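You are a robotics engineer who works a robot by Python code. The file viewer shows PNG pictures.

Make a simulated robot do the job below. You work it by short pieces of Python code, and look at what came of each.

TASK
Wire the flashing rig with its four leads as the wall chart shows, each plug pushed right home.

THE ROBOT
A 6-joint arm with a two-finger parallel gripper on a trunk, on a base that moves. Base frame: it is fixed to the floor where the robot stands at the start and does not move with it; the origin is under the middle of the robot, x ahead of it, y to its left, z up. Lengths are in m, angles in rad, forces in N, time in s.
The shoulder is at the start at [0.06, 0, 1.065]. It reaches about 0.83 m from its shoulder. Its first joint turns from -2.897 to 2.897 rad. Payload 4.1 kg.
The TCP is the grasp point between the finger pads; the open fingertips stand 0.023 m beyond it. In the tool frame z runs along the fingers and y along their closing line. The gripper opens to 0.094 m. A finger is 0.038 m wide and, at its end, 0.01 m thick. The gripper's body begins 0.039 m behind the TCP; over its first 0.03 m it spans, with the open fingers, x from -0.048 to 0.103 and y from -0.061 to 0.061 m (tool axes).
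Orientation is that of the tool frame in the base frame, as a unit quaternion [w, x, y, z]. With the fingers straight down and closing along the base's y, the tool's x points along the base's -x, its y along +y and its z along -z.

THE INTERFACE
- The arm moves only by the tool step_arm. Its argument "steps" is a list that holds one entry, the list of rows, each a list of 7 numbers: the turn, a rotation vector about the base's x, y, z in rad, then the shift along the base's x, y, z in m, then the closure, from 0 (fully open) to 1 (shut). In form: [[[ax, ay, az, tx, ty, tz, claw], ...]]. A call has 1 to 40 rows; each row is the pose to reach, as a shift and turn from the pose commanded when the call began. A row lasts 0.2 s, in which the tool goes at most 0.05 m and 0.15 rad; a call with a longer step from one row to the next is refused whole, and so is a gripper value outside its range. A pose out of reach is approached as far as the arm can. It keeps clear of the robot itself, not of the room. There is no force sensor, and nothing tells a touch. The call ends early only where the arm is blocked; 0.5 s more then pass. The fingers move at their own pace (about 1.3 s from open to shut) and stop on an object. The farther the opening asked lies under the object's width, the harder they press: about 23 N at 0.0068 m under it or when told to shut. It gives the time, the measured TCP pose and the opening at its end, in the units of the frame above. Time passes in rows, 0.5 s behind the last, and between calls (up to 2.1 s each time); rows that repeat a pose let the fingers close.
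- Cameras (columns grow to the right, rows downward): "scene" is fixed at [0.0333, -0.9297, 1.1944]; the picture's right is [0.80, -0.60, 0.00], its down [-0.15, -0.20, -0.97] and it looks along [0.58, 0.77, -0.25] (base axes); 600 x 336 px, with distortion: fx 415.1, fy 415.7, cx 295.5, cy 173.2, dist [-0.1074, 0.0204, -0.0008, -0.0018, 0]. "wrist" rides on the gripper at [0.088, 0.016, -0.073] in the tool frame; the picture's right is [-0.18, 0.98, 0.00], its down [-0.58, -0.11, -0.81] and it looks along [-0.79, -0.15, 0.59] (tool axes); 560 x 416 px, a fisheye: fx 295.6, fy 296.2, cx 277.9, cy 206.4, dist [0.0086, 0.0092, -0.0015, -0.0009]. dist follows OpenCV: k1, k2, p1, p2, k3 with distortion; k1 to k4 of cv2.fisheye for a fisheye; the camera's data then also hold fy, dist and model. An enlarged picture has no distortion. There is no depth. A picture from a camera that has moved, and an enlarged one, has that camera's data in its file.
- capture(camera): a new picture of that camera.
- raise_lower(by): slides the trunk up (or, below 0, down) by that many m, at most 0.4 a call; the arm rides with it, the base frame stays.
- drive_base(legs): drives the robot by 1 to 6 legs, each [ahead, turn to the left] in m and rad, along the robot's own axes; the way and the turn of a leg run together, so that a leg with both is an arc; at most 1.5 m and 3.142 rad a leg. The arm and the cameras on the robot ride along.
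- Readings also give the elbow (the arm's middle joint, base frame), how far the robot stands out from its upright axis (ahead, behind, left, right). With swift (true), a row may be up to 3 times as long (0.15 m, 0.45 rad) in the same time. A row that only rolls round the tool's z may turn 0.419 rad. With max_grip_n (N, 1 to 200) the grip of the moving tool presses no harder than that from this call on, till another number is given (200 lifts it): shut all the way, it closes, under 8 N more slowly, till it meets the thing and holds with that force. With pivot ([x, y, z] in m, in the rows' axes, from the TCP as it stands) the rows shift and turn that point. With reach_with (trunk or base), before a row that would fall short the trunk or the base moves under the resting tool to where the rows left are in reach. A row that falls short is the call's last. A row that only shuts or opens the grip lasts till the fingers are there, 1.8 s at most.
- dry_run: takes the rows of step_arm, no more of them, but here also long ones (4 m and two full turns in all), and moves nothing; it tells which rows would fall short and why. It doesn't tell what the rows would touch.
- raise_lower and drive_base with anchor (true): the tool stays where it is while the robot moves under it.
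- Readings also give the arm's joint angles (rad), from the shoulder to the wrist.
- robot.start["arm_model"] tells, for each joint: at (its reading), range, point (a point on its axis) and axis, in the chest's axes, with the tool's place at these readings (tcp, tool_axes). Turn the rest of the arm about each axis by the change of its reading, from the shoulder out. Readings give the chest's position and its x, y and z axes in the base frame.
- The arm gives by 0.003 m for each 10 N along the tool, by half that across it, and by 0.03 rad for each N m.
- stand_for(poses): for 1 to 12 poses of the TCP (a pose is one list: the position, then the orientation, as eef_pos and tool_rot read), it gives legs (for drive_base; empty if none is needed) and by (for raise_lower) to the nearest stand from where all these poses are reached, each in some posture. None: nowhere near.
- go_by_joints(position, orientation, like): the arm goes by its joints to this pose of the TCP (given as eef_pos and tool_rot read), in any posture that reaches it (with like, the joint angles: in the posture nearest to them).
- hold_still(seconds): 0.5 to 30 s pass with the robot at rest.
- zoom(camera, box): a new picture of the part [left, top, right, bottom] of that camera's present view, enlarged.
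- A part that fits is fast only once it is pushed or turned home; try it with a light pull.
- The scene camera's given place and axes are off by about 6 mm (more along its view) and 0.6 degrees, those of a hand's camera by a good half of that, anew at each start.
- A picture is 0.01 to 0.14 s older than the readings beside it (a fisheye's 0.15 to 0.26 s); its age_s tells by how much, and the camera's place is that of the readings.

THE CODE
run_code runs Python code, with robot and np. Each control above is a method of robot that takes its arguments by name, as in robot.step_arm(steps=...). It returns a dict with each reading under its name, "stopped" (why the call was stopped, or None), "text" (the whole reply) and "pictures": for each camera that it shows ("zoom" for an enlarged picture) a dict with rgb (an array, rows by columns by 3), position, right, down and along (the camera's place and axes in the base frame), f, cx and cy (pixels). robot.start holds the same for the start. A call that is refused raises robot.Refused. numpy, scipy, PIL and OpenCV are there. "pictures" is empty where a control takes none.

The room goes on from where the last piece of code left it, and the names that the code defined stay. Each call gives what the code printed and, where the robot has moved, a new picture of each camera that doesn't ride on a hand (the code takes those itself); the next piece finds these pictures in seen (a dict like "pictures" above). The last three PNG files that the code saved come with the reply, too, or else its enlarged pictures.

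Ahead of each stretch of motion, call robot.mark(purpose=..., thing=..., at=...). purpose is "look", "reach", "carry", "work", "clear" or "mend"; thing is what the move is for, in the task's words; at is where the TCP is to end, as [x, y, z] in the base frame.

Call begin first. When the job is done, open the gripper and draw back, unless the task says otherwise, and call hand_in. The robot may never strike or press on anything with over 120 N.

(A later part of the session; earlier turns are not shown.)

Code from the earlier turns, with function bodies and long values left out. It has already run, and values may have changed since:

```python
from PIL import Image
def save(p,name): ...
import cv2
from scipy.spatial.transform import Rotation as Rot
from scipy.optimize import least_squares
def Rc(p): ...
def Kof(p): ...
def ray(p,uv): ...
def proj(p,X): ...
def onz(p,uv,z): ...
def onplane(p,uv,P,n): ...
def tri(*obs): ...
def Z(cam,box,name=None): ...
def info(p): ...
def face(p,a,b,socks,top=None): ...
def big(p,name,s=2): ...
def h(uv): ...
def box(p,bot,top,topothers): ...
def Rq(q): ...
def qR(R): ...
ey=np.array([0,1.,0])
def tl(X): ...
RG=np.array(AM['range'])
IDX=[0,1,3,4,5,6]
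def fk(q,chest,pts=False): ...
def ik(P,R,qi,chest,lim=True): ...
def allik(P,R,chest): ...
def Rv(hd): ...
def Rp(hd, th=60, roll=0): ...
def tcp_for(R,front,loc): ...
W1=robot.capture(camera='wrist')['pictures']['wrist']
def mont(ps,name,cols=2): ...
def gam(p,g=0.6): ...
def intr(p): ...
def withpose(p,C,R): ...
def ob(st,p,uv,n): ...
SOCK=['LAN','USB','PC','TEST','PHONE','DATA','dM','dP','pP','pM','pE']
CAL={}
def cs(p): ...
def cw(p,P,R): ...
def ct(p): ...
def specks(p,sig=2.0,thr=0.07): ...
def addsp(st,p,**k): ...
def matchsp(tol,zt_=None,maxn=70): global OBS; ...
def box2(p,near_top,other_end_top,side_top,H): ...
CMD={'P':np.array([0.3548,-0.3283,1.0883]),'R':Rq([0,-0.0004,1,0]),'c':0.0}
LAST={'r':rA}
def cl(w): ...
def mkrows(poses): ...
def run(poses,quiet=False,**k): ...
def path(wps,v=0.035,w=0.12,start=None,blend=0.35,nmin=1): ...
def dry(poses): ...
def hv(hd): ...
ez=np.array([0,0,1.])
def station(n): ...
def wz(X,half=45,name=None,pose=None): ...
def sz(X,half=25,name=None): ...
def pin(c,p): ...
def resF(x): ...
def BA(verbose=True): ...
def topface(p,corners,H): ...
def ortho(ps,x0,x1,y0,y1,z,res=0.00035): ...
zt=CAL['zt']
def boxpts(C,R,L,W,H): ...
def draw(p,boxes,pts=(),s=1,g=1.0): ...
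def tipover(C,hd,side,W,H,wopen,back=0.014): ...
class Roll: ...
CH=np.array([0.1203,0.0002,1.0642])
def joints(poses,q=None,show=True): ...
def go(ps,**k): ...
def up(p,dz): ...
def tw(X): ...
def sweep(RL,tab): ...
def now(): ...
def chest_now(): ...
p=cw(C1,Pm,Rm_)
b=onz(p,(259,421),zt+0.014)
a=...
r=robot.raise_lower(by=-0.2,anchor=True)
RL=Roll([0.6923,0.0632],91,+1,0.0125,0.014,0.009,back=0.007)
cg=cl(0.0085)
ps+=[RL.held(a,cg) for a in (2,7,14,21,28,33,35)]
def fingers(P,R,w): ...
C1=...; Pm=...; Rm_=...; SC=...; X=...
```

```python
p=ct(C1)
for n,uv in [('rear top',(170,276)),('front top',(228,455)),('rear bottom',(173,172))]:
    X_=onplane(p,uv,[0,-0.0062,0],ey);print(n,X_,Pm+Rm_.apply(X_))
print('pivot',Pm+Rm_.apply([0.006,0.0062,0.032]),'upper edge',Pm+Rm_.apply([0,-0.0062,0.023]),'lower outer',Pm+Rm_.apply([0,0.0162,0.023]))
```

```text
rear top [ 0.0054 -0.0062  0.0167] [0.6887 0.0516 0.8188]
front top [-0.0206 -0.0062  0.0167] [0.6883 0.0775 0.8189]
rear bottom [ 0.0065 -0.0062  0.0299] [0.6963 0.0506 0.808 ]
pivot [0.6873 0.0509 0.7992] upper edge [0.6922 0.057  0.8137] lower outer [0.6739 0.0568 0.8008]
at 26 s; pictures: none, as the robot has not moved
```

```python
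OFF=Pm-CMD['P']
RL.piv=np.array([0.6864,0.0568,zt])
cur=(CMD['P'],CMD['R'],cl(0.0156))
ps=[cur,cur]+sweep(RL,[(-5.8,14.6,35,15.6),(-4,15.1,35,15.6),(-2.2,15.8,35,15.6),(-0.4,16.4,34,15.6),(1.4,16.8,32,19),(3.2,16.8,30,19),(4.5,16.6,29,19)])
print([np.round((p[0]-CMD['P'])*1e3,1) for p in ps])
robot.mark(purpose='mend',thing='green lead',at=(ps[-1][0]+OFF).tolist())
if go(ps):
    X=RL.piv+0.007*RL.fw+0.008*ez+0.005*RL.d
    Pm,Rm_=now();print(Pm-CMD['P'])
    C1=wz(X,60,'a.png');SC=sz(X,22);big(SC,'b.png');big(Z('scene',[245,180,355,235]),'c.png')
```

```text
[array([0., 0., 0.]), array([0., 0., 0.]), array([-1.3, -0.2,  0. ]), array([-3.1, -0.2,  0.5]), array([-4.9, -0.3,  1.2]), array([-6.4, -0.3,  2.2]), array([-9.1, -0.3,  2.3]), array([-10.4,  -0.3,   3. ]), array([-11.4,  -0.4,   3.2])]
t 28.7 stopped None rows 9 cmd [0.6615 0.0555 0.833 ] meas-cmd mm [-0.   0.2 -1.6] rot mrad [-3.9  2.8 -2.4] fk-cmd [ 0.1  0.3 -3.2] [-5.2  2.2 -2.5] open 0.0195 q [-0.138, 0.239, 0.0, 1.979, -0.154, 0.428, -1.325] [-0.295, 0.295]
[-0.0003  0.0004 -0.002 ]
at 29 s; pictures: scene, a.png, b.png, c.png
```

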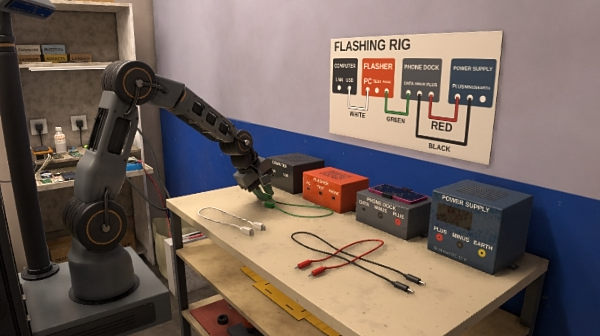

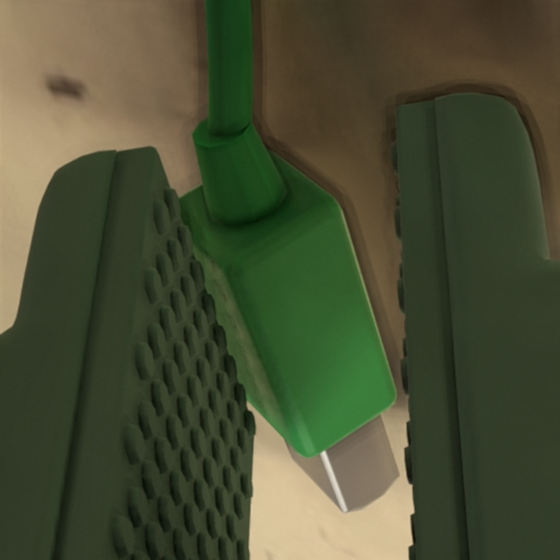

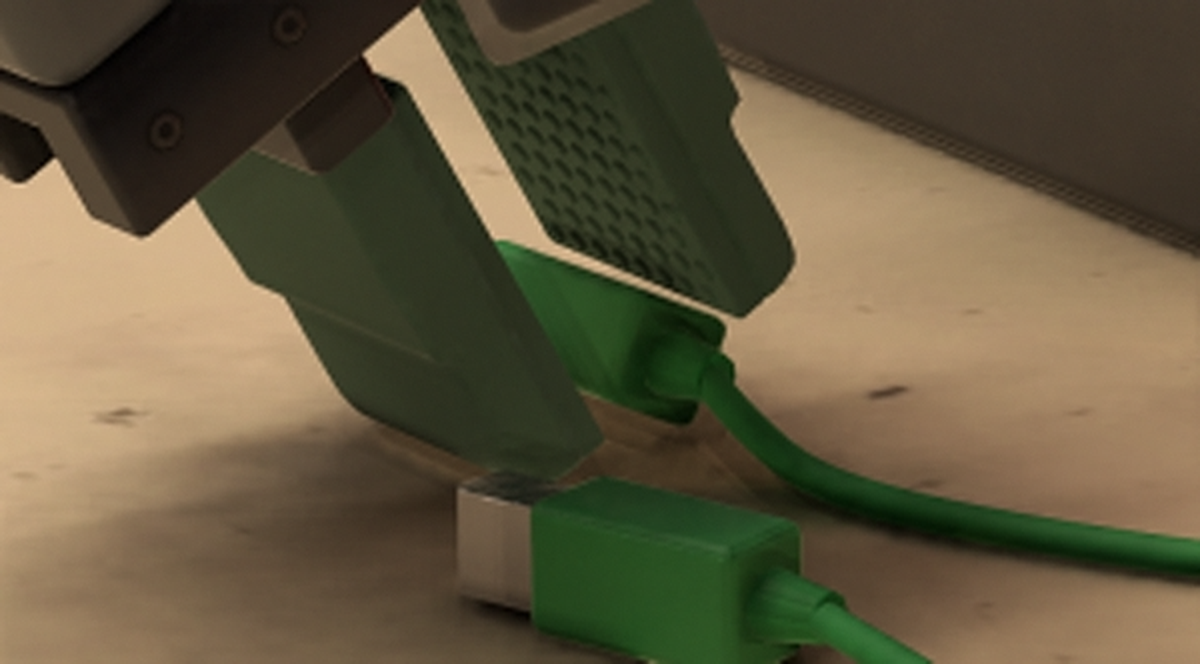

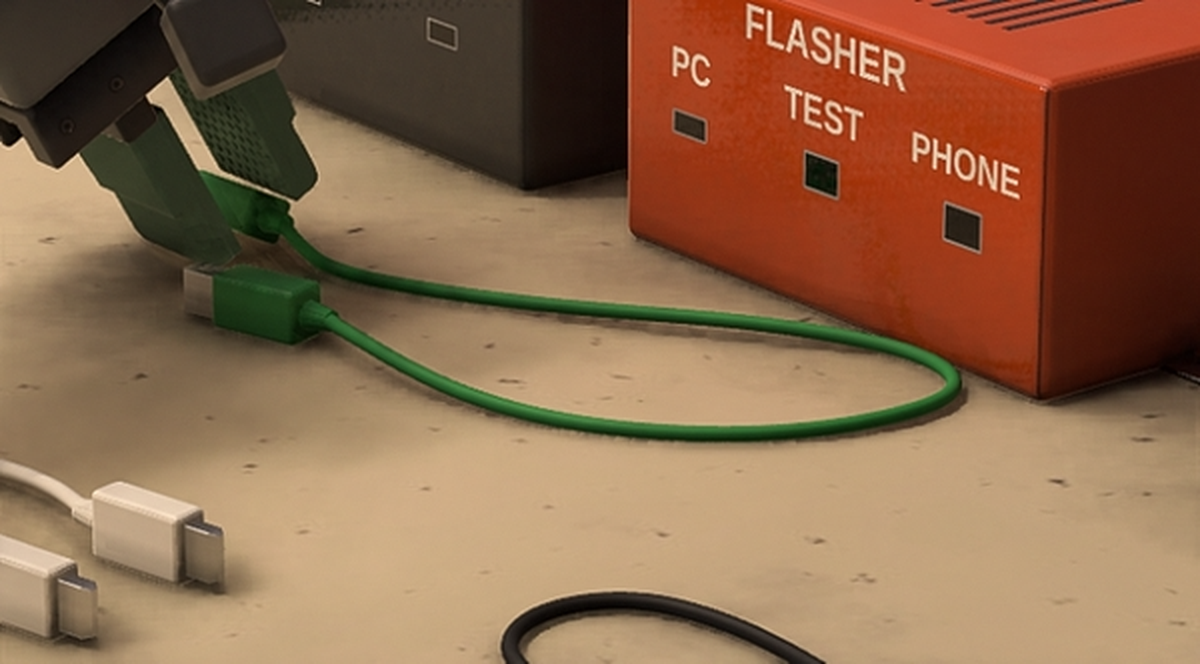

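```python
def fitbox(obs,dims,x0,prior=None):
    """obs: (picture, uv, local point). x = centre, yaw, pitch, roll (deg)"""
    def f(x):
        R=Rot.from_euler('ZYX',x[3:],degrees=True)
        res=[(proj(p,x[:3]+R.apply(l))[0]-uv)*np.linalg.norm(x[:3]-p['position'])/p['f']/0.0004 for p,uv,l in obs]
        return np.r_[np.concatenate(res),[] if prior is None else prior(x)]
    s=least_squares(f,x0,x_scale=[1e-3]*3+[1]*3);print('fit',s.x,'res',np.round(s.fun,1));return s.x
L,Wd,Ht=0.026,0.014,0.012
e=0.0003
def cn(sx,sy,sz_): return [sx*(L/2-e),sy*(Wd/2-e),sz_*(Ht/2-e)]
pw=cw(C1,Pm,Rm_);pc=cs(SC)
x=fitbox([(pw,(312,459),cn(1,1,1)),(pw,(397,402),cn(1,1,-1)),(pw,(337,198),cn(-1,1,-1)),(pw,(229,270),cn(-1,1,1)),(pw,(182,195),cn(-1,-1,1)),
          (pc,h((726,320)),cn(-1,-1,1)),(pc,h((690,424)),cn(-1,-1,-1)),(pc,h((500,238)),cn(1,-1,1))],None,[0.679,0.064,0.806,91,0,0])
Rb=Rot.from_euler('ZYX',x[3:],degrees=True)
bx=[boxpts(x[:3],Rb,L,Wd,Ht),boxpts(x[:3]+Rb.apply([0.0185,0,0]),Rb,0.011,0.012,0.008)]
mont([draw(pw,bx,g=0.7),draw(pc,bx,s=2,g=0.7)[:560,300:1000]],'a.png')
```

```text
fit [  0.6751   0.0606   0.8114 107.6668  -8.416   28.6619] res [ 2.5  3.1  4.7  3.1 -1.9 -2.2 -1.6 -5.2 -2.1  5.9 -3.   0.7 -4.1 -1.6 10.4  3.6]
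at 29 s; pictures: a.png
```

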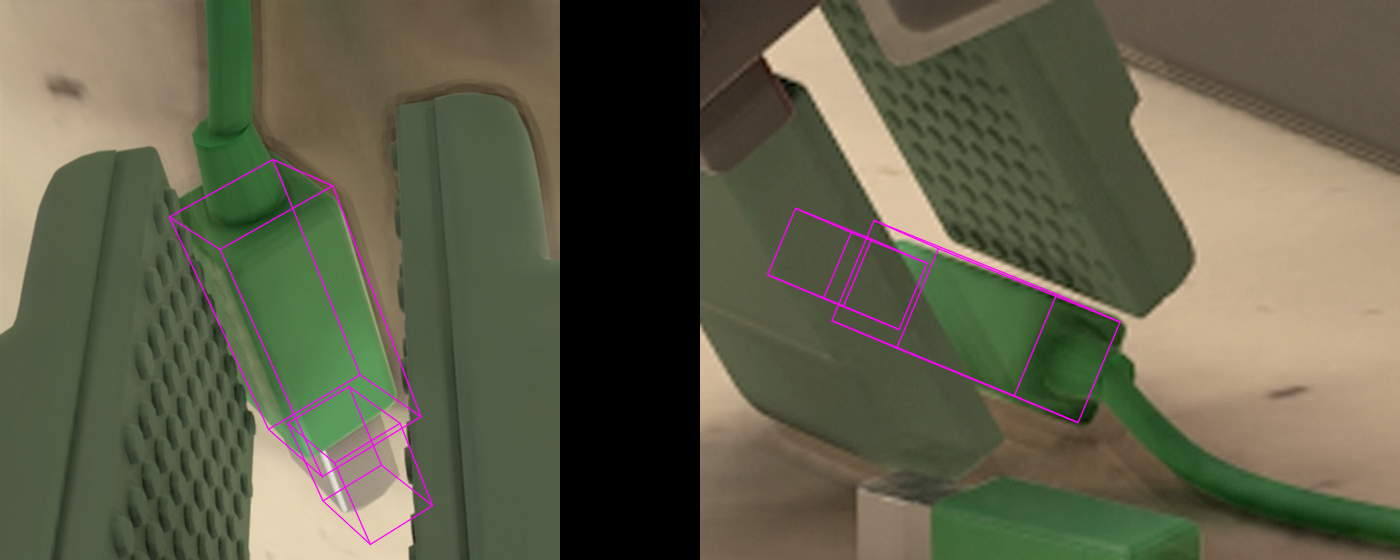

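```python
def stretch(p,hi=0.5,g=0.7): return (255*np.clip(np.asarray(p['rgb'] if isinstance(p,dict) else p)/255./hi,0,1)**g).astype(np.uint8)
Image.fromarray(cv2.resize(stretch(SC,0.5)[80:260,210:420],None,fx=5,fy=5,interpolation=cv2.INTER_CUBIC)).save('a.png')
C2=wz(X,45);Image.fromarray(cv2.resize(stretch(C2,0.7),None,fx=2,fy=2,interpolation=cv2.INTER_CUBIC)).save('b.png')
```

```text
at 29 s; pictures: a.png, b.png
```

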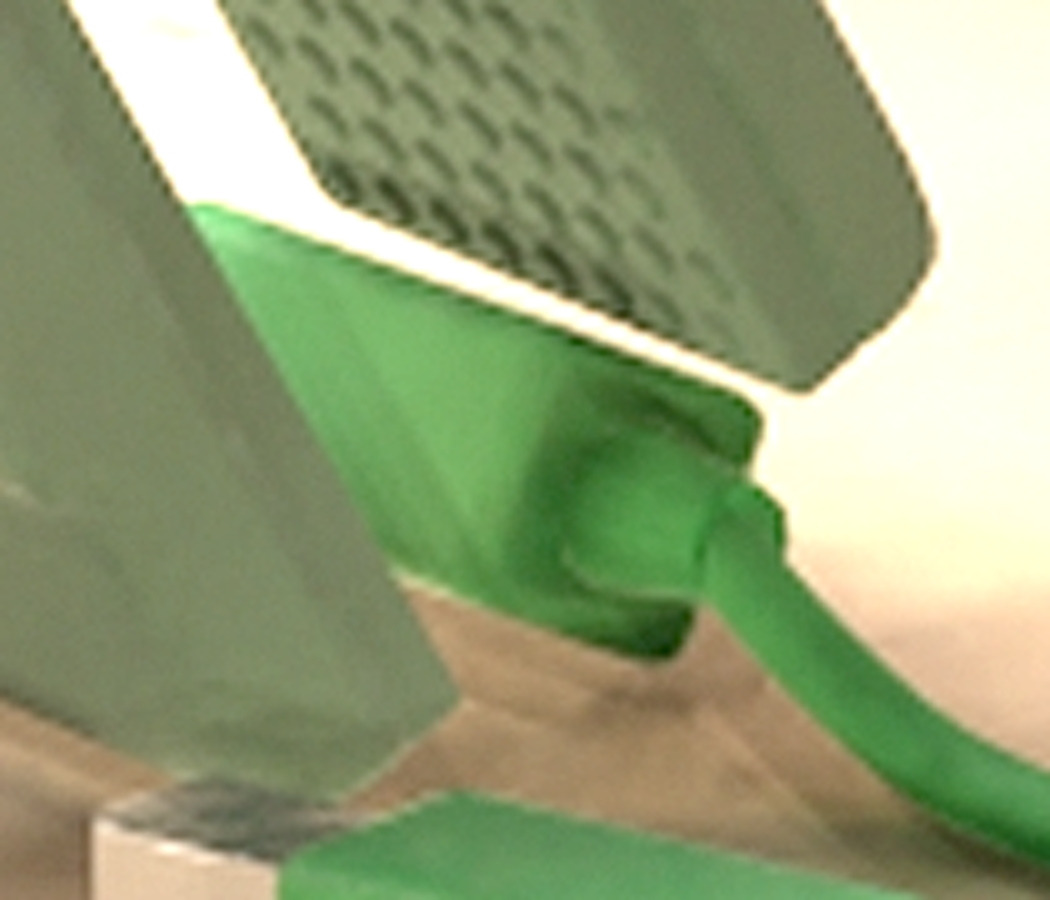

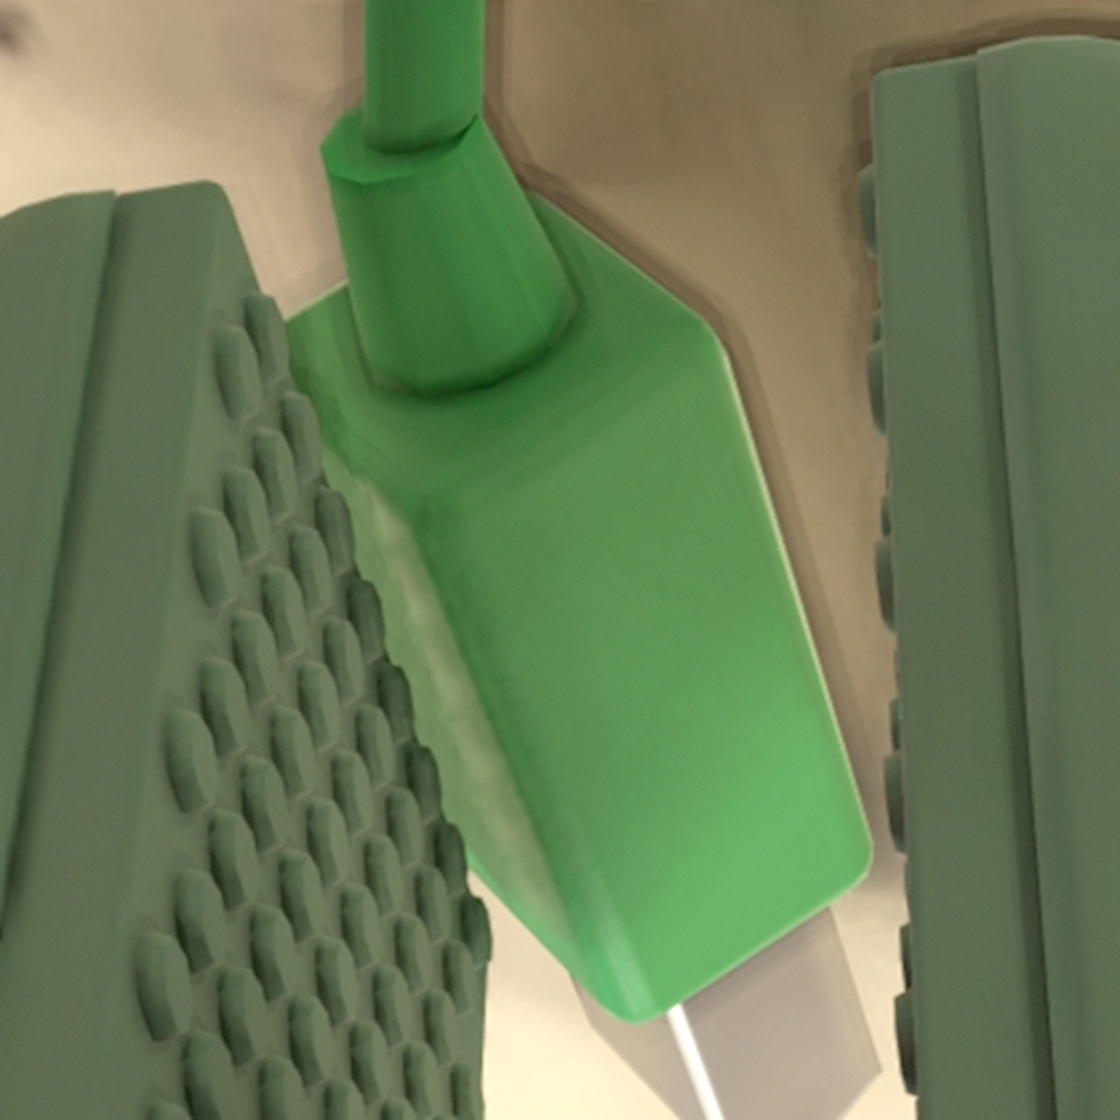

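```python
pw=cw(C2,Pm,Rm_)
def s5(u,v): return (210+(u+0.5)/5-0.5,80+(v+0.5)/5-0.5)
outs=[]
for Wd,Ht in ((0.014,0.012),(0.012,0.014)):
    e=0.0004
    ob_=[(pw,h((630,1026)),cn(1,1,1)),(pw,h((876,870)),cn(1,1,-1)),(pw,h((716,326)),cn(-1,1,-1)),(pw,h((415,490)),cn(-1,1,1)),(pw,h((280,325)),cn(-1,-1,1)),
          (pc,s5(768,405),cn(-1,-1,1)),(pc,s5(675,665),cn(-1,-1,-1)),(pc,s5(492,595),cn(-1,1,-1)),(pc,s5(200,203),cn(1,1,1))]
    x=fitbox(ob_,None,[0.679,0.064,0.806,91,0,0]);Rb=Rot.from_euler('ZYX',x[3:],degrees=True)
    bx=[boxpts(x[:3],Rb,L,Wd,Ht)];print(bx[0][:,2].min(),bx[0])
    outs+=[draw(pw,bx,g=0.7),draw(pc,bx,s=2,g=0.7)[:560,340:900]]
mont(outs,'a.png')
```

```text
fit [ 0.6774  0.0612  0.8097 98.1746 -3.0092 28.5252] res [-0.1 -1.5 -0.9 -0.7 -1.6 -0.8  0.7 -1.1 -1.9  1.3 -0.7  2.1 -0.9 -0.5 -2.1 -1.1 -1.2 -0.7]
0.8003854421415493 [[0.6825 0.0493 0.8004]
 [0.6882 0.0495 0.8109]
 [0.6703 0.0472 0.8071]
 [0.6761 0.0474 0.8176]
 [0.6788 0.075  0.8018]
 [0.6845 0.0752 0.8123]
 [0.6666 0.0729 0.8084]
 [0.6724 0.0731 0.819 ]]
fit [ 0.6771  0.0612  0.8096 98.1201 -2.1958 29.0816] res [-2.4 -1.5  0.8 -3.3  0.  -2.8 -2.3 -0.2 -2.3  3.7 -2.1 -0.8 -4.1  1.3 -2.1  1.7  0.6 -1.8]
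0.800071464414953 [[0.6807 0.0489 0.8001]
 [0.6875 0.0494 0.8123]
 [0.6703 0.0472 0.8059]
 [0.6771 0.0477 0.8181]
 [0.677  0.0746 0.8011]
 [0.6838 0.0751 0.8133]
 [0.6666 0.0729 0.8069]
 [0.6734 0.0734 0.8191]]
at 29 s; pictures: a.png
```

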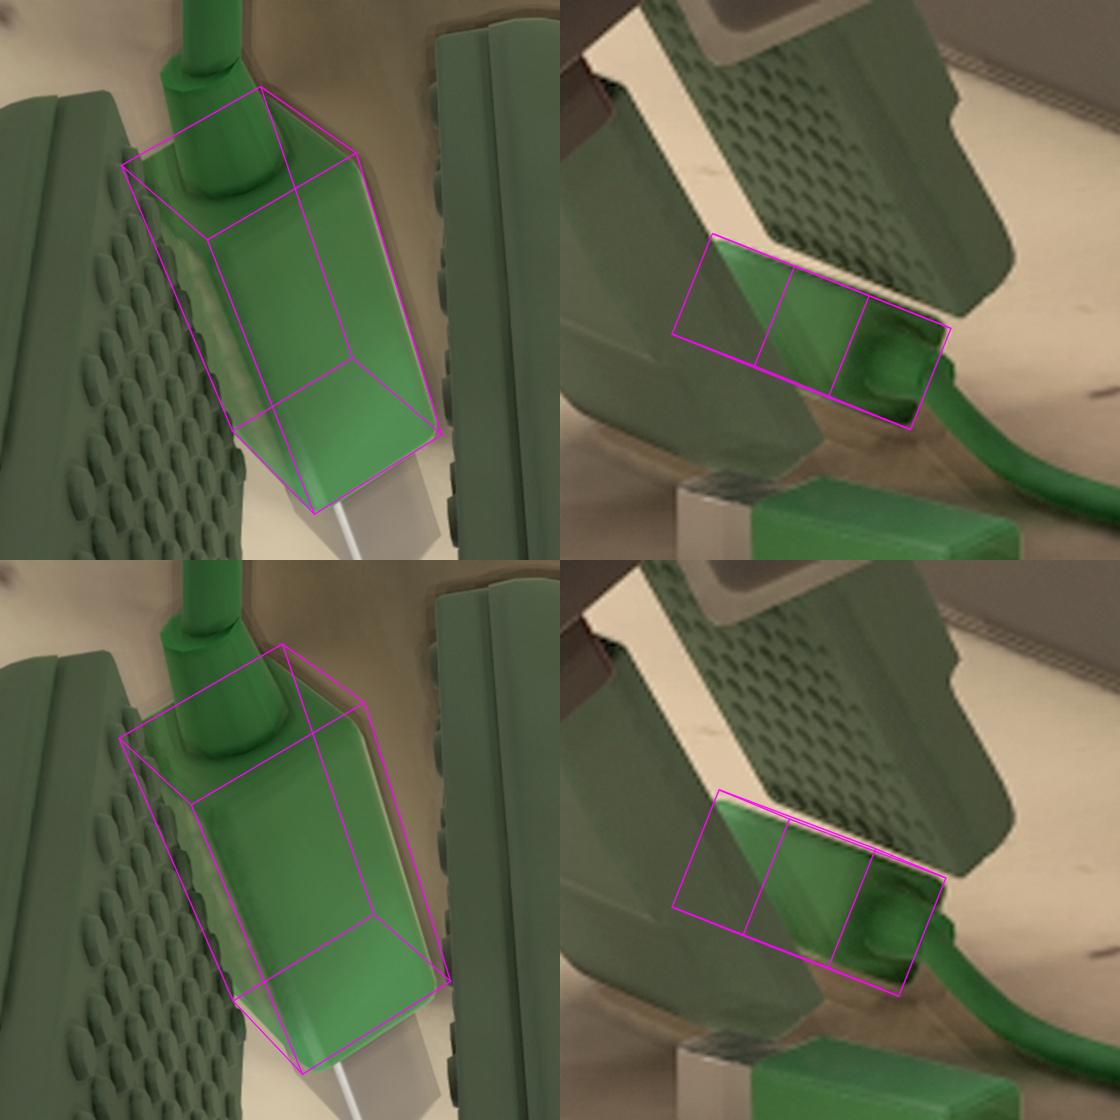

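```python
OFF=Pm-CMD['P']
RL=Roll([0.68,0.06],95,+1,0.012,0.014,0.009);RL.piv=np.array([0.6813,0.0562,zt])
ps=sweep(RL,[(2.2,15.3,26,22.5),(4.5,14.3,21,22.5),(6.5,13.2,15,22.5),(7.5,12.6,9,22.5),(7.5,12.4,5,22.5),(7.5,13.5,2,22.5),(7.5,15.8,0,22.5)])
print([np.round((p[0]-CMD['P'])*1e3,1) for p in ps])
robot.mark(purpose='mend',thing='green lead',at=(ps[-1][0]+OFF).tolist())
if go(ps):
    X=RL.piv+0.007*RL.fw+0.008*ez+0.007*RL.d
    Pm,Rm_=now();print(Pm-CMD['P'])
    C1=wz(X,60);Image.fromarray(stretch(C1,0.8)).save('a.png');SC=sz(X,22);Image.fromarray(cv2.resize(stretch(SC,0.8),None,fx=2,fy=2,interpolation=cv2.INTER_CUBIC)).save('b.png');big(Z('scene',[245,180,355,235]),'c.png')
```

```text
[array([-2.2, -1.7,  0. ]), array([-3. , -1.8,  0.7]), array([-3.1, -1.8,  1.5]), array([-2. , -1.7,  2.5]), array([-0.5, -1.5,  3.3]), array([ 0.7, -1.4,  5.1]), array([ 1.5, -1.4,  7.8])]
t 30.5 stopped None rows 7 cmd [0.663  0.0541 0.8408] meas-cmd mm [-0.7  0.1  0.1] rot mrad [-2.9  2.7 -1. ] fk-cmd [ 0.9  0.  -1.6] [-2.9  0.  -1.8] open 0.0227 q [-0.112, 0.447, 0.0, 1.574, -0.003, 1.121, -1.543] [-0.295, 0.295]
[-0.      0.0003 -0.0003]
at 31 s; pictures: scene, a.png, b.png, c.png
```

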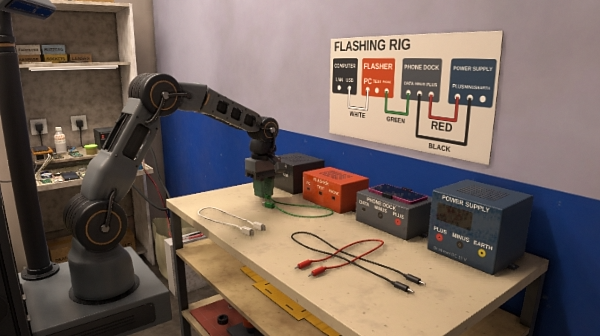

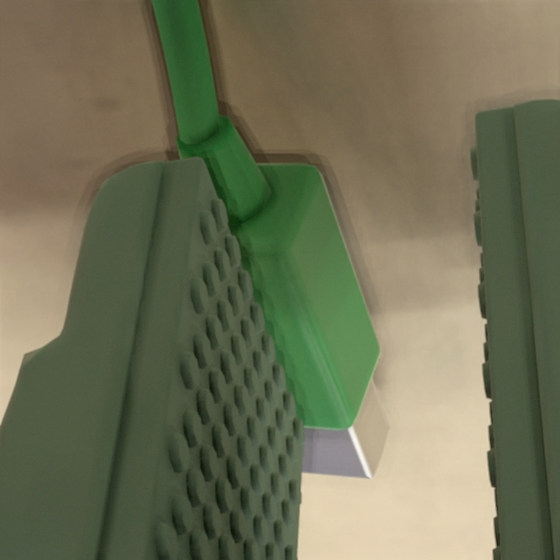

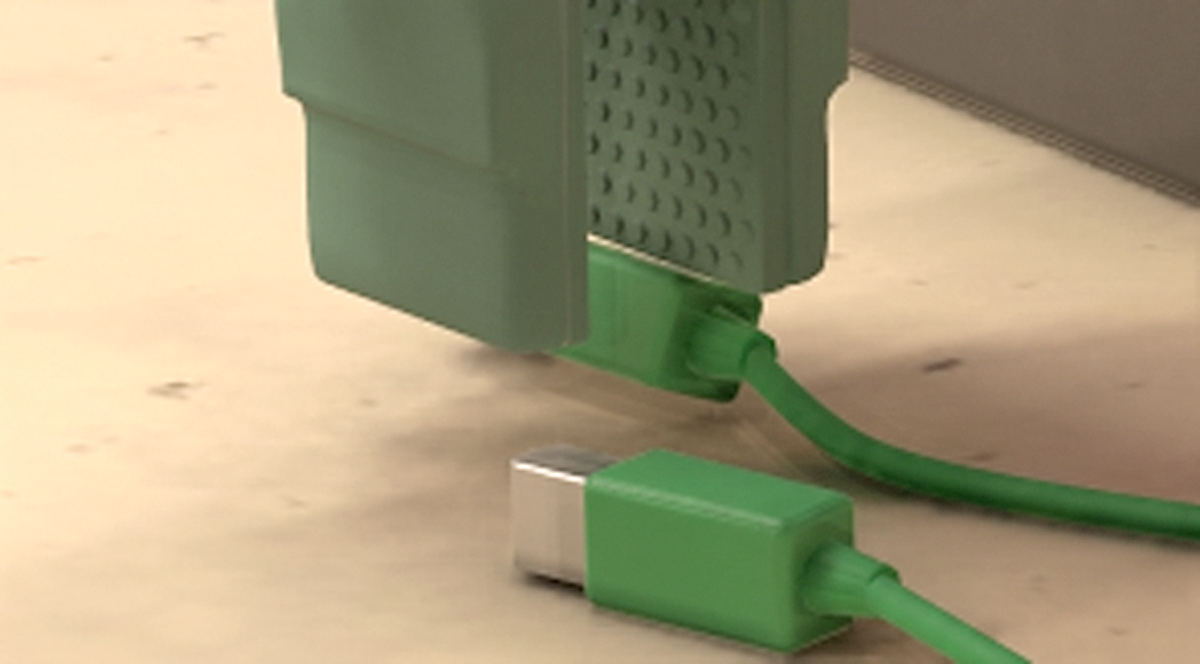

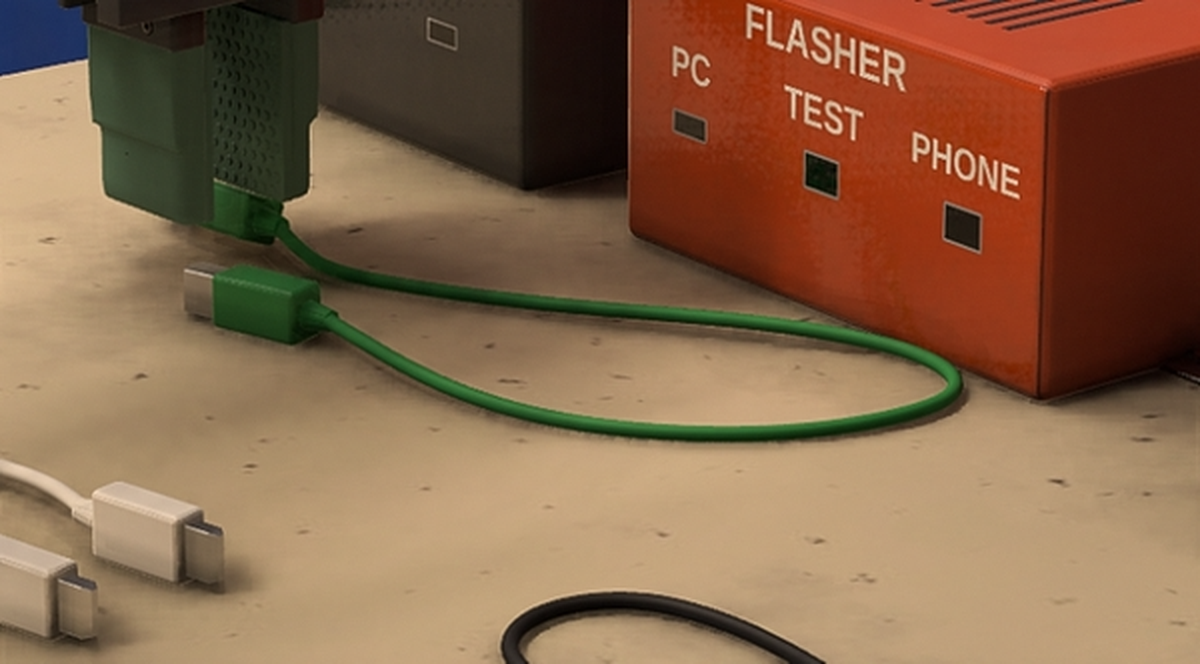

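```python
Wd,Ht=0.014,0.012;e=0.0004
pw=cw(C1,Pm,Rm_);pc=cs(SC)
ob_=[(pw,(356,429),cn(1,1,1)),(pw,(382,352),cn(1,1,-1)),(pw,(321,165),cn(-1,1,-1)),(pw,(282,245),cn(-1,1,1)),
     (pc,h((762,300)),cn(-1,-1,1)),(pc,h((735,405)),cn(-1,-1,-1)),(pc,h((655,388)),cn(-1,1,-1)),(pc,h((684,282)),cn(-1,1,1))]
x=fitbox(ob_,None,[0.679,0.064,0.806,95,0,20]);Rb=Rot.from_euler('ZYX',x[3:],degrees=True)
bx=[boxpts(x[:3],Rb,L,Wd,Ht)];print(bx[0]);print('tool',Rm_.inv().apply(bx[0]-Pm));print(Pm)
mont([draw(pw,bx,g=0.7),draw(pc,bx+fingers(Pm,Rm_,0.0227),s=2,g=0.7)[:560,300:900]],'a.png')
```

```text
fit [ 0.6742  0.0605  0.8098 99.5347 -3.1876 20.3206] res [-2.2 -1.8  0.6 -0.5 -1.2 -0.8 -2.9 -2.4 -1.5 -0.5 -1.7 -2.6 -2.1 -1.5 -2.4  0.7]
[[0.6807 0.0488 0.801 ]
 [0.6849 0.0489 0.8123]
 [0.6678 0.0464 0.8059]
 [0.672  0.0465 0.8171]
 [0.6764 0.0744 0.8025]
 [0.6806 0.0745 0.8137]
 [0.6635 0.072  0.8073]
 [0.6677 0.0721 0.8186]]
tool [[ 0.0069 -0.0173  0.0394]
 [ 0.0073 -0.0215  0.0282]
 [ 0.0083 -0.0042  0.0346]
 [ 0.0086 -0.0084  0.0233]
 [-0.0189 -0.0152  0.0379]
 [-0.0186 -0.0194  0.0267]
 [-0.0176 -0.0021  0.0331]
 [-0.0173 -0.0063  0.0218]]
[0.6629 0.0544 0.8404]
at 31 s; pictures: a.png
```

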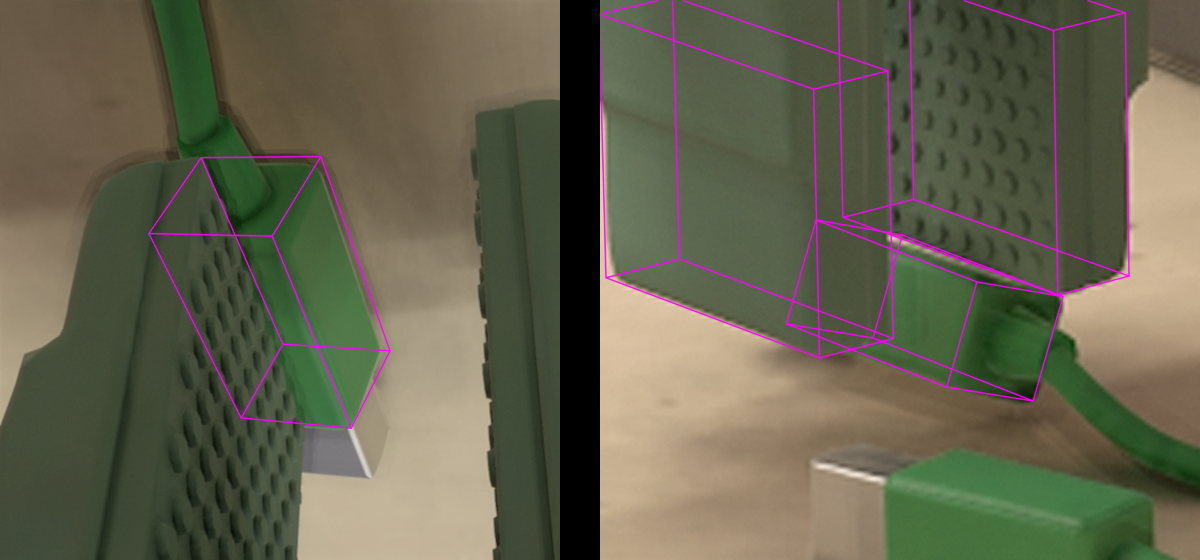

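```python
def grid(x,y,z,n=4): return np.array([[a,b,c] for a in np.linspace(*x,n) for b in np.linspace(*y,n) for c in np.linspace(*z,n)])
HAND={'rail':grid((-.0255,.0255),(-.0473,.0473),(-.059,-.039)),'body':grid((-.028,.028),(-.047,.047),(-.093,-.059)),'block':grid((-.048,-.027),(-.021,.021),(-.083,-.046)),
      'cam':grid((.078,.112),(0.0,.034),(-.098,-.064),3),'j7':grid((-.042,.042),(-.042,.042),(-.145,-.105))}
BOX={'computer':(0.763,0.885,0.043,0.19,0.894),'flasher':(0.763,0.885,-0.173,-0.002,0.883),'dock':(0.763,0.885,-0.396,-0.228,0.897),'psu':(0.762,0.91,-0.612,-0.452,0.938),'wall':(0.93,2,-2,2,3)}
def dist(Pts):
    out={'table':(Pts[:,2]-zt)[Pts[:,0]>0.42].min() if (Pts[:,0]>0.42).any() else 1}
    for n,(x0,x1,y0,y1,z1) in BOX.items():
        d=np.c_[np.maximum(x0-Pts[:,0],Pts[:,0]-x1),np.maximum(y0-Pts[:,1],Pts[:,1]-y1),Pts[:,2]-z1]
        out[n]=np.where((d>0).any(1),np.linalg.norm(np.maximum(d,0),axis=1),d.max(1)).min()
    return out
def clear(P,R,c,q=None,chest=None):
    w=(1-c)*0.0943;parts={k:P+R.apply(v) for k,v in HAND.items()}
    parts['finger']=P+R.apply(np.vstack([grid((-.019,.019),(s*w/2,s*(w/2+.010)),(0.0,.023),3) for s in(-1,1)]+[grid((-.019,.019),(s*w/2,s*(w/2+.014)),(-.039,0.0),3) for s in(-1,1)]))
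    if q is not None:
        pts=fk(q,chest,True);wc=pts[5];f=pts[5]-pts[4];f/=np.linalg.norm(f);q2=np.array(q);q2[6]=0
        ax=fk(q2,chest)[1].apply([0,1,0]);u=np.cross(ax,f);u/=np.linalg.norm(u);v=np.cross(ax,u);an=np.linspace(0,2*np.pi,16,endpoint=False)
        ring=np.outer(np.cos(an),u)+np.outer(np.sin(an),v)
        parts['drum']=np.vstack([wc+s*ax+0.044*ring for s in(-.052,0,.052)]+[wc+s*ax+0.015*ring for s in(-.07,.07)])
        ring2=np.outer(np.cos(an),ax)+np.outer(np.sin(an),np.cross(ax,f));parts['forearm']=np.vstack([wc-t*f+0.04*ring2 for t in(.05,.1,.15,.2)])
    res=sorted((round(float(d)*1e3,1),k,o) for k,v in parts.items() for o,d in dist(v).items())
    return res
def check(ps,q=None,chest=None,every=1):
    chest=chest_now() if chest is None else chest;q=np.array(LAST['r']['joint angles'] if q is None else q,float);qp=q
    for i,(P,R,c) in enumerate(ps):
        q,e=ik(P,R,q,chest,lim=False);ok=np.all((q[IDX]>RG[IDX,0]+0.03)&(q[IDX]<RG[IDX,1]-0.03))
        if i%every==0 or i==len(ps)-1 or not ok: print(i,np.round(P,3),np.round(q[IDX],2),'dq %.2f'%np.abs(q-qp).max(),'' if e<1e-3 else 'ERR','' if ok else 'LIMIT',clear(P,R,c,q,chest)[:2])
        qp=q
    return q
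# plug frame: x along the plug, z up as it lies.  Grip: camera up, pitched th, lower finger corner `b` behind the body's front, `hc` under the axis
def grip(th,b,hc):
    Rg=Rp(0,th);return np.array([-b,0,-hc])-Rg.apply([-0.019,0,0.023]),Rg     # TCP and tool axes in the frame of the body's front centre
def toolfor(F,Rpl,G): return np.array(F)+Rpl.apply(G[0]),Rpl*G[1]
def E(yaw,pitch=0,roll=0): return Rot.from_euler('ZYX',[yaw,pitch,roll],degrees=True)
Gg=grip(62,0.022,0.005)
CH=np.array([0.1203,0.0002,1.0642]);SK={n:CAL['P'][n].copy() for n in SOCK}
def show(n,P,R,c,chest=CH):
    for q in allik(P,R,chest): print(n,np.round(q[IDX],2),clear(P,R,c,q,chest)[:4])
show('grasp',*toolfor([0.686,0.075,0.807],E(90),Gg),cl(0.026))
for n in ('DATA','PHONE','PC','USB'):
    Rpl=E(0,8,-88);show(n,*toolfor(SK[n]-Rpl.apply([0.011,0,0]),Rpl,Gg),cl(0.012))
    show(n+' up',*toolfor(SK[n],E(0),Gg),cl(0.014))
```

```text
grasp [ 0.22  1.12  1.42 -2.03 -1.29 -2.52] [(2.0, 'finger', 'table'), (8.8, 'block', 'table'), (22.5, 'drum', 'flasher'), (25.4, 'rail', 'table')]
grasp [0.22 1.12 1.42 1.11 1.29 0.62] [(2.0, 'finger', 'table'), (8.8, 'block', 'table'), (22.5, 'drum', 'flasher'), (25.4, 'rail', 'table')]
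DATA [ 0.37  1.06  1.82  0.13 -1.17  1.5 ] [(4.4, 'rail', 'table'), (7.4, 'body', 'table'), (12.7, 'finger', 'dock'), (18.3, 'j7', 'table')]
DATA up [ 0.58  0.93  1.7  -0.86 -0.69 -2.71] [(4.2, 'finger', 'dock'), (34.7, 'finger', 'table'), (41.5, 'block', 'table'), (56.3, 'rail', 'dock')]
DATA up [0.58 0.93 1.7  2.28 0.69 0.44] [(4.2, 'finger', 'dock'), (34.7, 'finger', 'table'), (41.5, 'block', 'table'), (56.3, 'rail', 'dock')]
PHONE [ 0.09  1.03  1.92 -2.72  1.25 -1.69] [(4.4, 'rail', 'table'), (7.4, 'body', 'table'), (12.5, 'finger', 'flasher'), (18.3, 'j7', 'table')]
PHONE [ 0.09  1.03  1.92  0.42 -1.25  1.46] [(4.4, 'rail', 'table'), (7.4, 'body', 'table'), (12.5, 'finger', 'flasher'), (18.3, 'j7', 'table')]
PHONE up [ 0.35  0.85  1.91 -0.47 -0.73 -2.95] [(4.1, 'finger', 'flasher'), (34.7, 'finger', 'table'), (41.5, 'block', 'table'), (58.1, 'rail', 'table')]
PHONE up [0.35 0.85 1.91 2.67 0.73 0.19] [(4.1, 'finger', 'flasher'), (34.7, 'finger', 'table'), (41.5, 'block', 'table'), (58.1, 'rail', 'table')]
PC [-0.19  1.03  1.9  -2.43  1.27 -1.74] [(4.4, 'rail', 'table'), (7.4, 'body', 'table'), (12.5, 'finger', 'flasher'), (18.3, 'j7', 'table')]
PC [-0.19  1.03  1.9   0.71 -1.27  1.4 ] [(4.4, 'rail', 'table'), (7.4, 'body', 'table'), (12.5, 'finger', 'flasher'), (18.3, 'j7', 'table')]
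USB [-0.45  1.07  1.76 -2.13  1.26 -1.87] [(4.4, 'rail', 'table'), (7.4, 'body', 'table'), (12.4, 'finger', 'computer'), (16.0, 'drum', 'table')]
USB [-0.45  1.07  1.76  1.01 -1.26  1.27] [(4.4, 'rail', 'table'), (7.4, 'body', 'table'), (12.4, 'finger', 'computer'), (16.0, 'drum', 'table')]
USB up [-0.21  0.82  1.97 -2.86  0.74 -0.11] [(3.9, 'finger', 'computer'), (34.7, 'finger', 'table'), (41.5, 'block', 'table'), (56.3, 'rail', 'computer')]
at 31 s; pictures: none, as the robot has not moved
```

```python
def resync():
    P,R=now();CMD.update(P=P,R=R)
def jway(qa,qb,ca,cb,n=6,lift=0.0,chest=None):
    chest=chest_now() if chest is None else chest;out=[]
    for t in np.linspace(0,1,n+1)[1:-1]:
        P,R=fk(np.array(qa)+(np.array(qb)-qa)*t,chest);out.append((P+ez*lift*np.sin(np.pi*t),R,ca+(cb-ca)*t))
    return out
def qnow(): return np.array(LAST['r']['joint angles'],float)
def qfor(P,R,like,chest=None):
    q=np.zeros(7);q[IDX]=like;q,e=ik(P,R,q,chest_now() if chest is None else chest);assert e<1e-3,e;return q
robot.mark(purpose='clear',thing='green lead',at=(Pm+ez*0.2).tolist())
r=robot.raise_lower(by=0.2);LAST['r']=r;print(r['eef_pos'],r['trunk travel left (down, up)'],r['stopped']);resync();OFF=np.zeros(3)
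SC=sz([0.685,0.06,0.807],22);big(SC,'b.png')
C1=wz([0.685,0.06,0.807],45,'a.png')
```

```text
[0.6634, 0.0548, 1.0382] [-0.495, 0.095] None
at 34 s; pictures: scene, b.png, a.png
```

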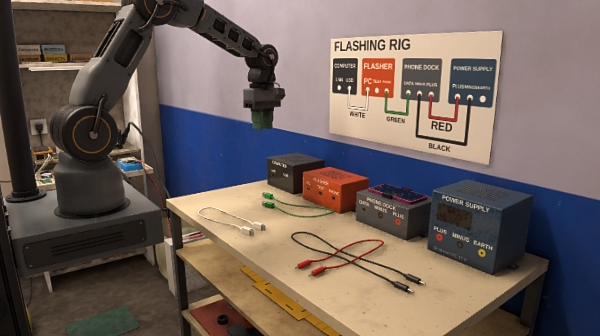

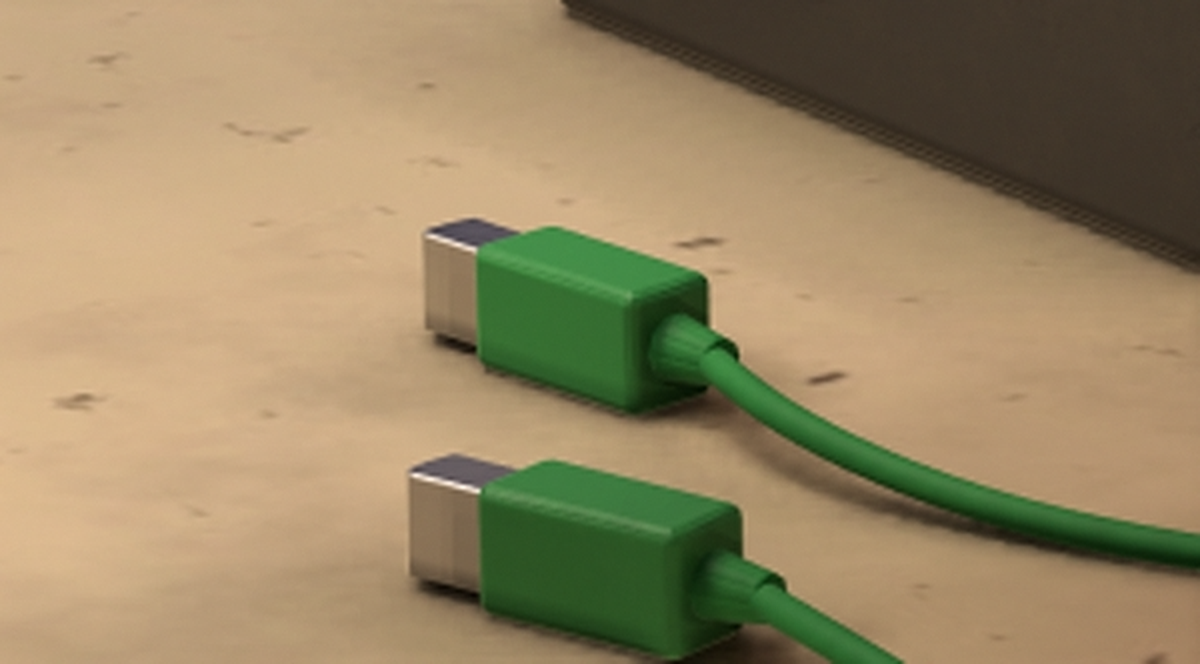

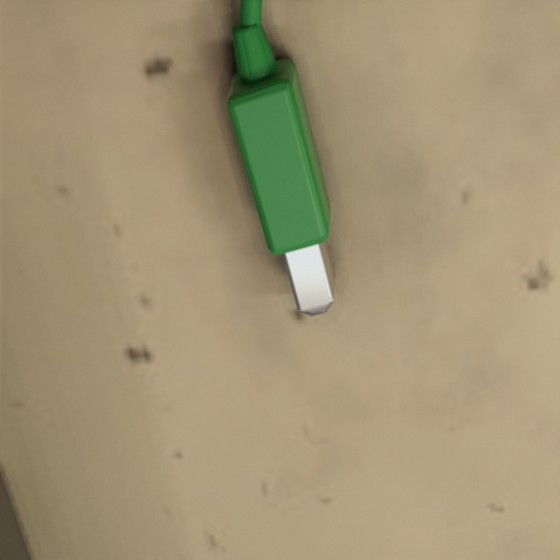

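```python
Wd,Ht=0.012,0.014
pw=cw(C1,*now());pc=cs(SC)
x=fitbox([(pw,(229,101),cn(-1,-1,1)),(pw,(290,89),cn(-1,1,1)),(pw,(329,242),cn(1,1,1)),(pw,(270,254),cn(1,-1,1)),
  (pc,h((632,297)),cn(-1,1,1)),(pc,h((632,414)),cn(-1,1,-1)),(pc,h((478,246)),cn(1,1,1)),(pc,h((708,275)),cn(-1,-1,1))],None,[0.685,0.06,0.807,95,0,0])
def front(x): return x[:3]+E(*x[3:]).apply([L/2,0,0])
F=front(x);F[2]=zt+0.007;print(F)
hd=x[3]-4
Pg,Rg_=toolfor(F,E(hd),Gg);Ph=Pg+ez*0.03
qt=qfor(Ph,Rg_,[0.22,1.12,1.42,1.11,1.29,0.62])
ps=path(jway(qnow(),qt,CMD['c'],cl(0.026),5,0.02)+[(Ph,Rg_,cl(0.026))],v=0.04,w=0.14)
check(ps,every=3);print(clear(Pg,Rg_,cl(0.026),qfor(Pg,Rg_,qt[IDX]),chest_now())[:4])
```

```text
fit [ 0.6864  0.0638  0.8078 97.6523 -2.8581 -2.4937] res [ 1.1  2.6 -1.3 -0.9 -2.9 -2.7  0.7 -0.6 -1.4  1.2 -0.9 -1.3  0.8 -1.  -2.   0.2]
[0.6846 0.0766 0.807 ]
0 [0.663 0.055 1.037] [-0.11  0.45  1.57  0.01  1.13 -1.52] dq 0.02   [(143.0, 'finger', 'computer'), (157.1, 'finger', 'flasher')]
3 [0.663 0.056 1.017] [-0.07  0.52  1.53  0.12  1.18 -1.26] dq 0.09   [(125.2, 'finger', 'computer'), (143.1, 'finger', 'flasher')]
6 [0.663 0.057 0.996] [-0.03  0.59  1.51  0.25  1.22 -0.98] dq 0.09   [(106.8, 'finger', 'computer'), (132.5, 'finger', 'flasher')]
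9 [0.664 0.058 0.976] [ 0.01  0.66  1.49  0.38  1.25 -0.7 ] dq 0.09   [(93.6, 'finger', 'computer'), (110.7, 'rail', 'computer')]
12 [0.666 0.059 0.955] [ 0.05  0.73  1.47  0.51  1.28 -0.42] dq 0.09   [(87.2, 'finger', 'computer'), (90.3, 'block', 'computer')]
15 [0.669 0.058 0.933] [ 0.09  0.8   1.46  0.65  1.3  -0.14] dq 0.09   [(70.7, 'block', 'computer'), (72.8, 'block', 'flasher')]
18 [0.674 0.056 0.909] [0.13 0.89 1.44 0.78 1.32 0.13] dq 0.09   [(48.1, 'block', 'computer'), (52.7, 'block', 'flasher')]
21 [0.68  0.05  0.885] [0.18 0.98 1.42 0.92 1.34 0.39] dq 0.09   [(32.1, 'rail', 'computer'), (33.6, 'body', 'flasher')]
24 [0.686 0.044 0.862] [0.21 1.06 1.41 1.04 1.35 0.64] dq 0.07   [(22.2, 'body', 'flasher'), (24.3, 'rail', 'flasher')]
25 [0.687 0.043 0.86 ] [0.22 1.07 1.41 1.05 1.35 0.66] dq 0.02   [(23.3, 'body', 'flasher'), (25.0, 'rail', 'flasher')]
[(2.0, 'finger', 'table'), (8.8, 'block', 'table'), (19.8, 'drum', 'flasher'), (23.3, 'body', 'flasher')]
at 34 s; pictures: none, as the robot has not moved
```

```python
robot.mark(purpose='reach',thing='green lead',at=Ph.tolist())
if go(ps):
    Pm,Rm_=now();print(Pm-CMD['P'])
    X=F-E(hd).apply([0.013,0,0])
    C1=wz(X,55,'a.png');SC=sz(X+ez*0.02,30);Image.fromarray(draw(cs(SC),fingers(Pm,Rm_,LAST['r']['opening']),s=2)).save('b.png')
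    WC=robot.capture(camera='wrist')['pictures']['wrist'];save(WC,'c.png')
```

```text
NOT RUN: would fall short: row 26 (row 26: joint 6 at its end (1 is at the shoulder); short by 0.002 m and 2.286 rad; another posture of the arm reaches the last pose; with reach_with the robot looks for a place from which the rows are in reach)
at 34 s; pictures: scene
```

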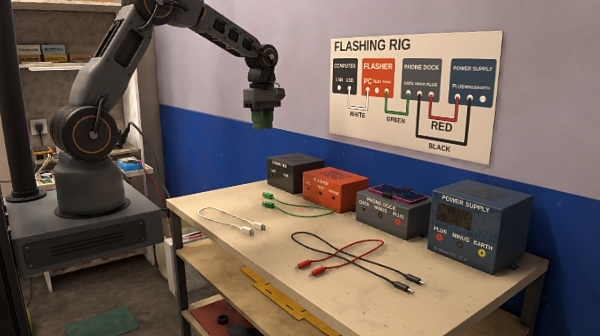

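```python
def mkrows(poses):
    rows=[];prev=np.zeros(3)
    for P,R,c in poses:
        v=(R*CMD['R'].inv()).as_rotvec();a=np.linalg.norm(v)
        if a>1e-6:
            v2=v*(a-2*np.pi)/a
            if np.linalg.norm(v2-prev)<np.linalg.norm(v-prev): v=v2
        prev=v;rows.append([*map(float,v),*map(float,np.array(P)-CMD['P']),float(c)])
    return rows
if go(ps):
    Pm,Rm_=now();print(Pm-CMD['P'])
    X=F-E(hd).apply([0.013,0,0])
    C1=wz(X,55,'a.png');SC=sz(X+ez*0.02,30);Image.fromarray(draw(cs(SC),fingers(Pm,Rm_,LAST['r']['opening']),s=2)).save('b.png')
    WC=robot.capture(camera='wrist')['pictures']['wrist'];save(WC,'c.png')
```

```text
t 39.2 stopped None rows 26 cmd [0.6868 0.0433 0.8596] meas-cmd mm [0.8 0.9 0.1] rot mrad [0.3 5.5 4. ] fk-cmd [ 1.2 -0.3 -0.1] [0.5 4.8 1.4] open 0.0252 q [0.215, 1.07, 0.0, 1.395, 1.051, 1.358, 0.668] [-0.495, 0.095]
[0.0007 0.0003 0.0007]
at 39 s; pictures: scene, a.png, b.png, c.png
```

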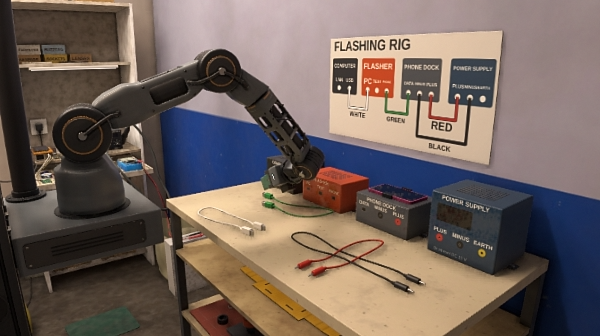

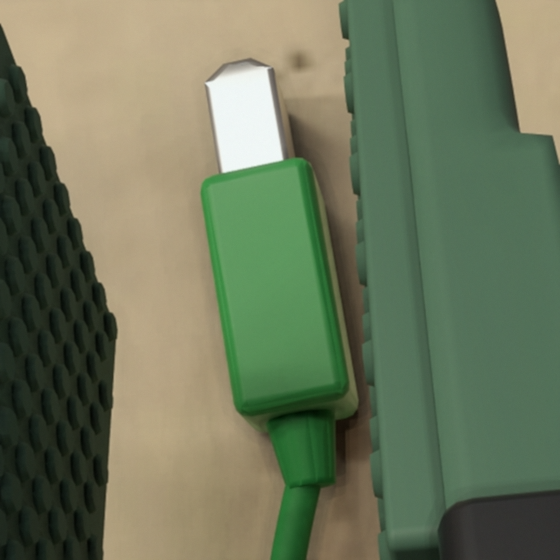

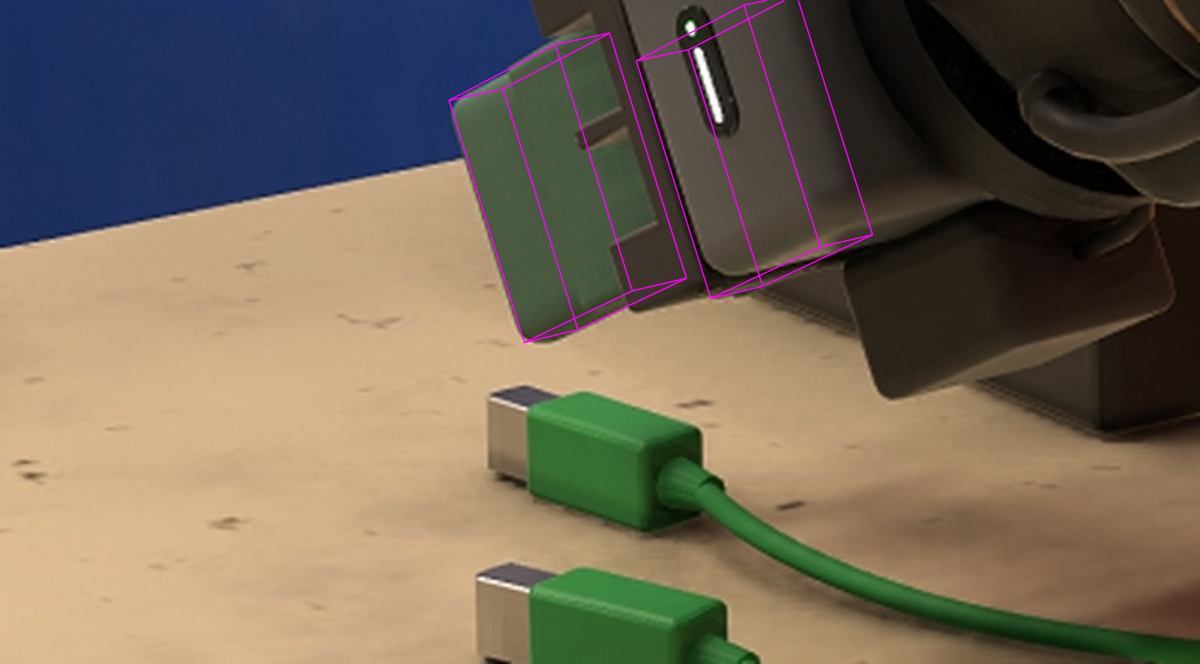

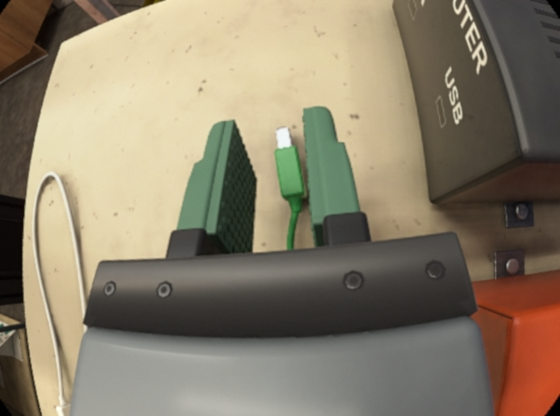

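```python
pw=cw(C1,Pm,Rm_)
q_=np.array([onz(pw,uv,zt+0.0137) for uv in [(237,417),(350,397),(310,157),(200,179)]]);print(q_)
d=(q_[2]+q_[3]-q_[0]-q_[1])/2;hd2=np.degrees(np.arctan2(d[1],d[0]));print('L',np.linalg.norm(d),'W',np.linalg.norm(q_[1]-q_[0]),np.linalg.norm(q_[3]-q_[2]),hd2)
Ff=(q_[2]+q_[3])/2
t_=np.array([onz(pw,uv,zt+z) for uv,z in [((205,81),0.013),((274,67),0.013),((223,64),0.0115),((252,58),0.0115)]]);print(E(hd2).inv().apply(t_-Ff))
print(Ff,F)
```

```text
[[0.6818 0.0484 0.8137]
 [0.6943 0.05   0.8137]
 [0.6907 0.0773 0.8137]
 [0.6782 0.0757 0.8137]]
L 0.027574599930129954 W 0.012520821735570625 0.012581123443126964 97.50502675859279
[[ 0.0117  0.0041 -0.0007]
 [ 0.0115 -0.0039 -0.0007]
 [ 0.0139  0.0019 -0.0022]
 [ 0.0138 -0.0015 -0.0022]]
[0.6845 0.0765 0.8137] [0.6846 0.0766 0.807 ]
at 39 s; pictures: none, as the robot has not moved
```

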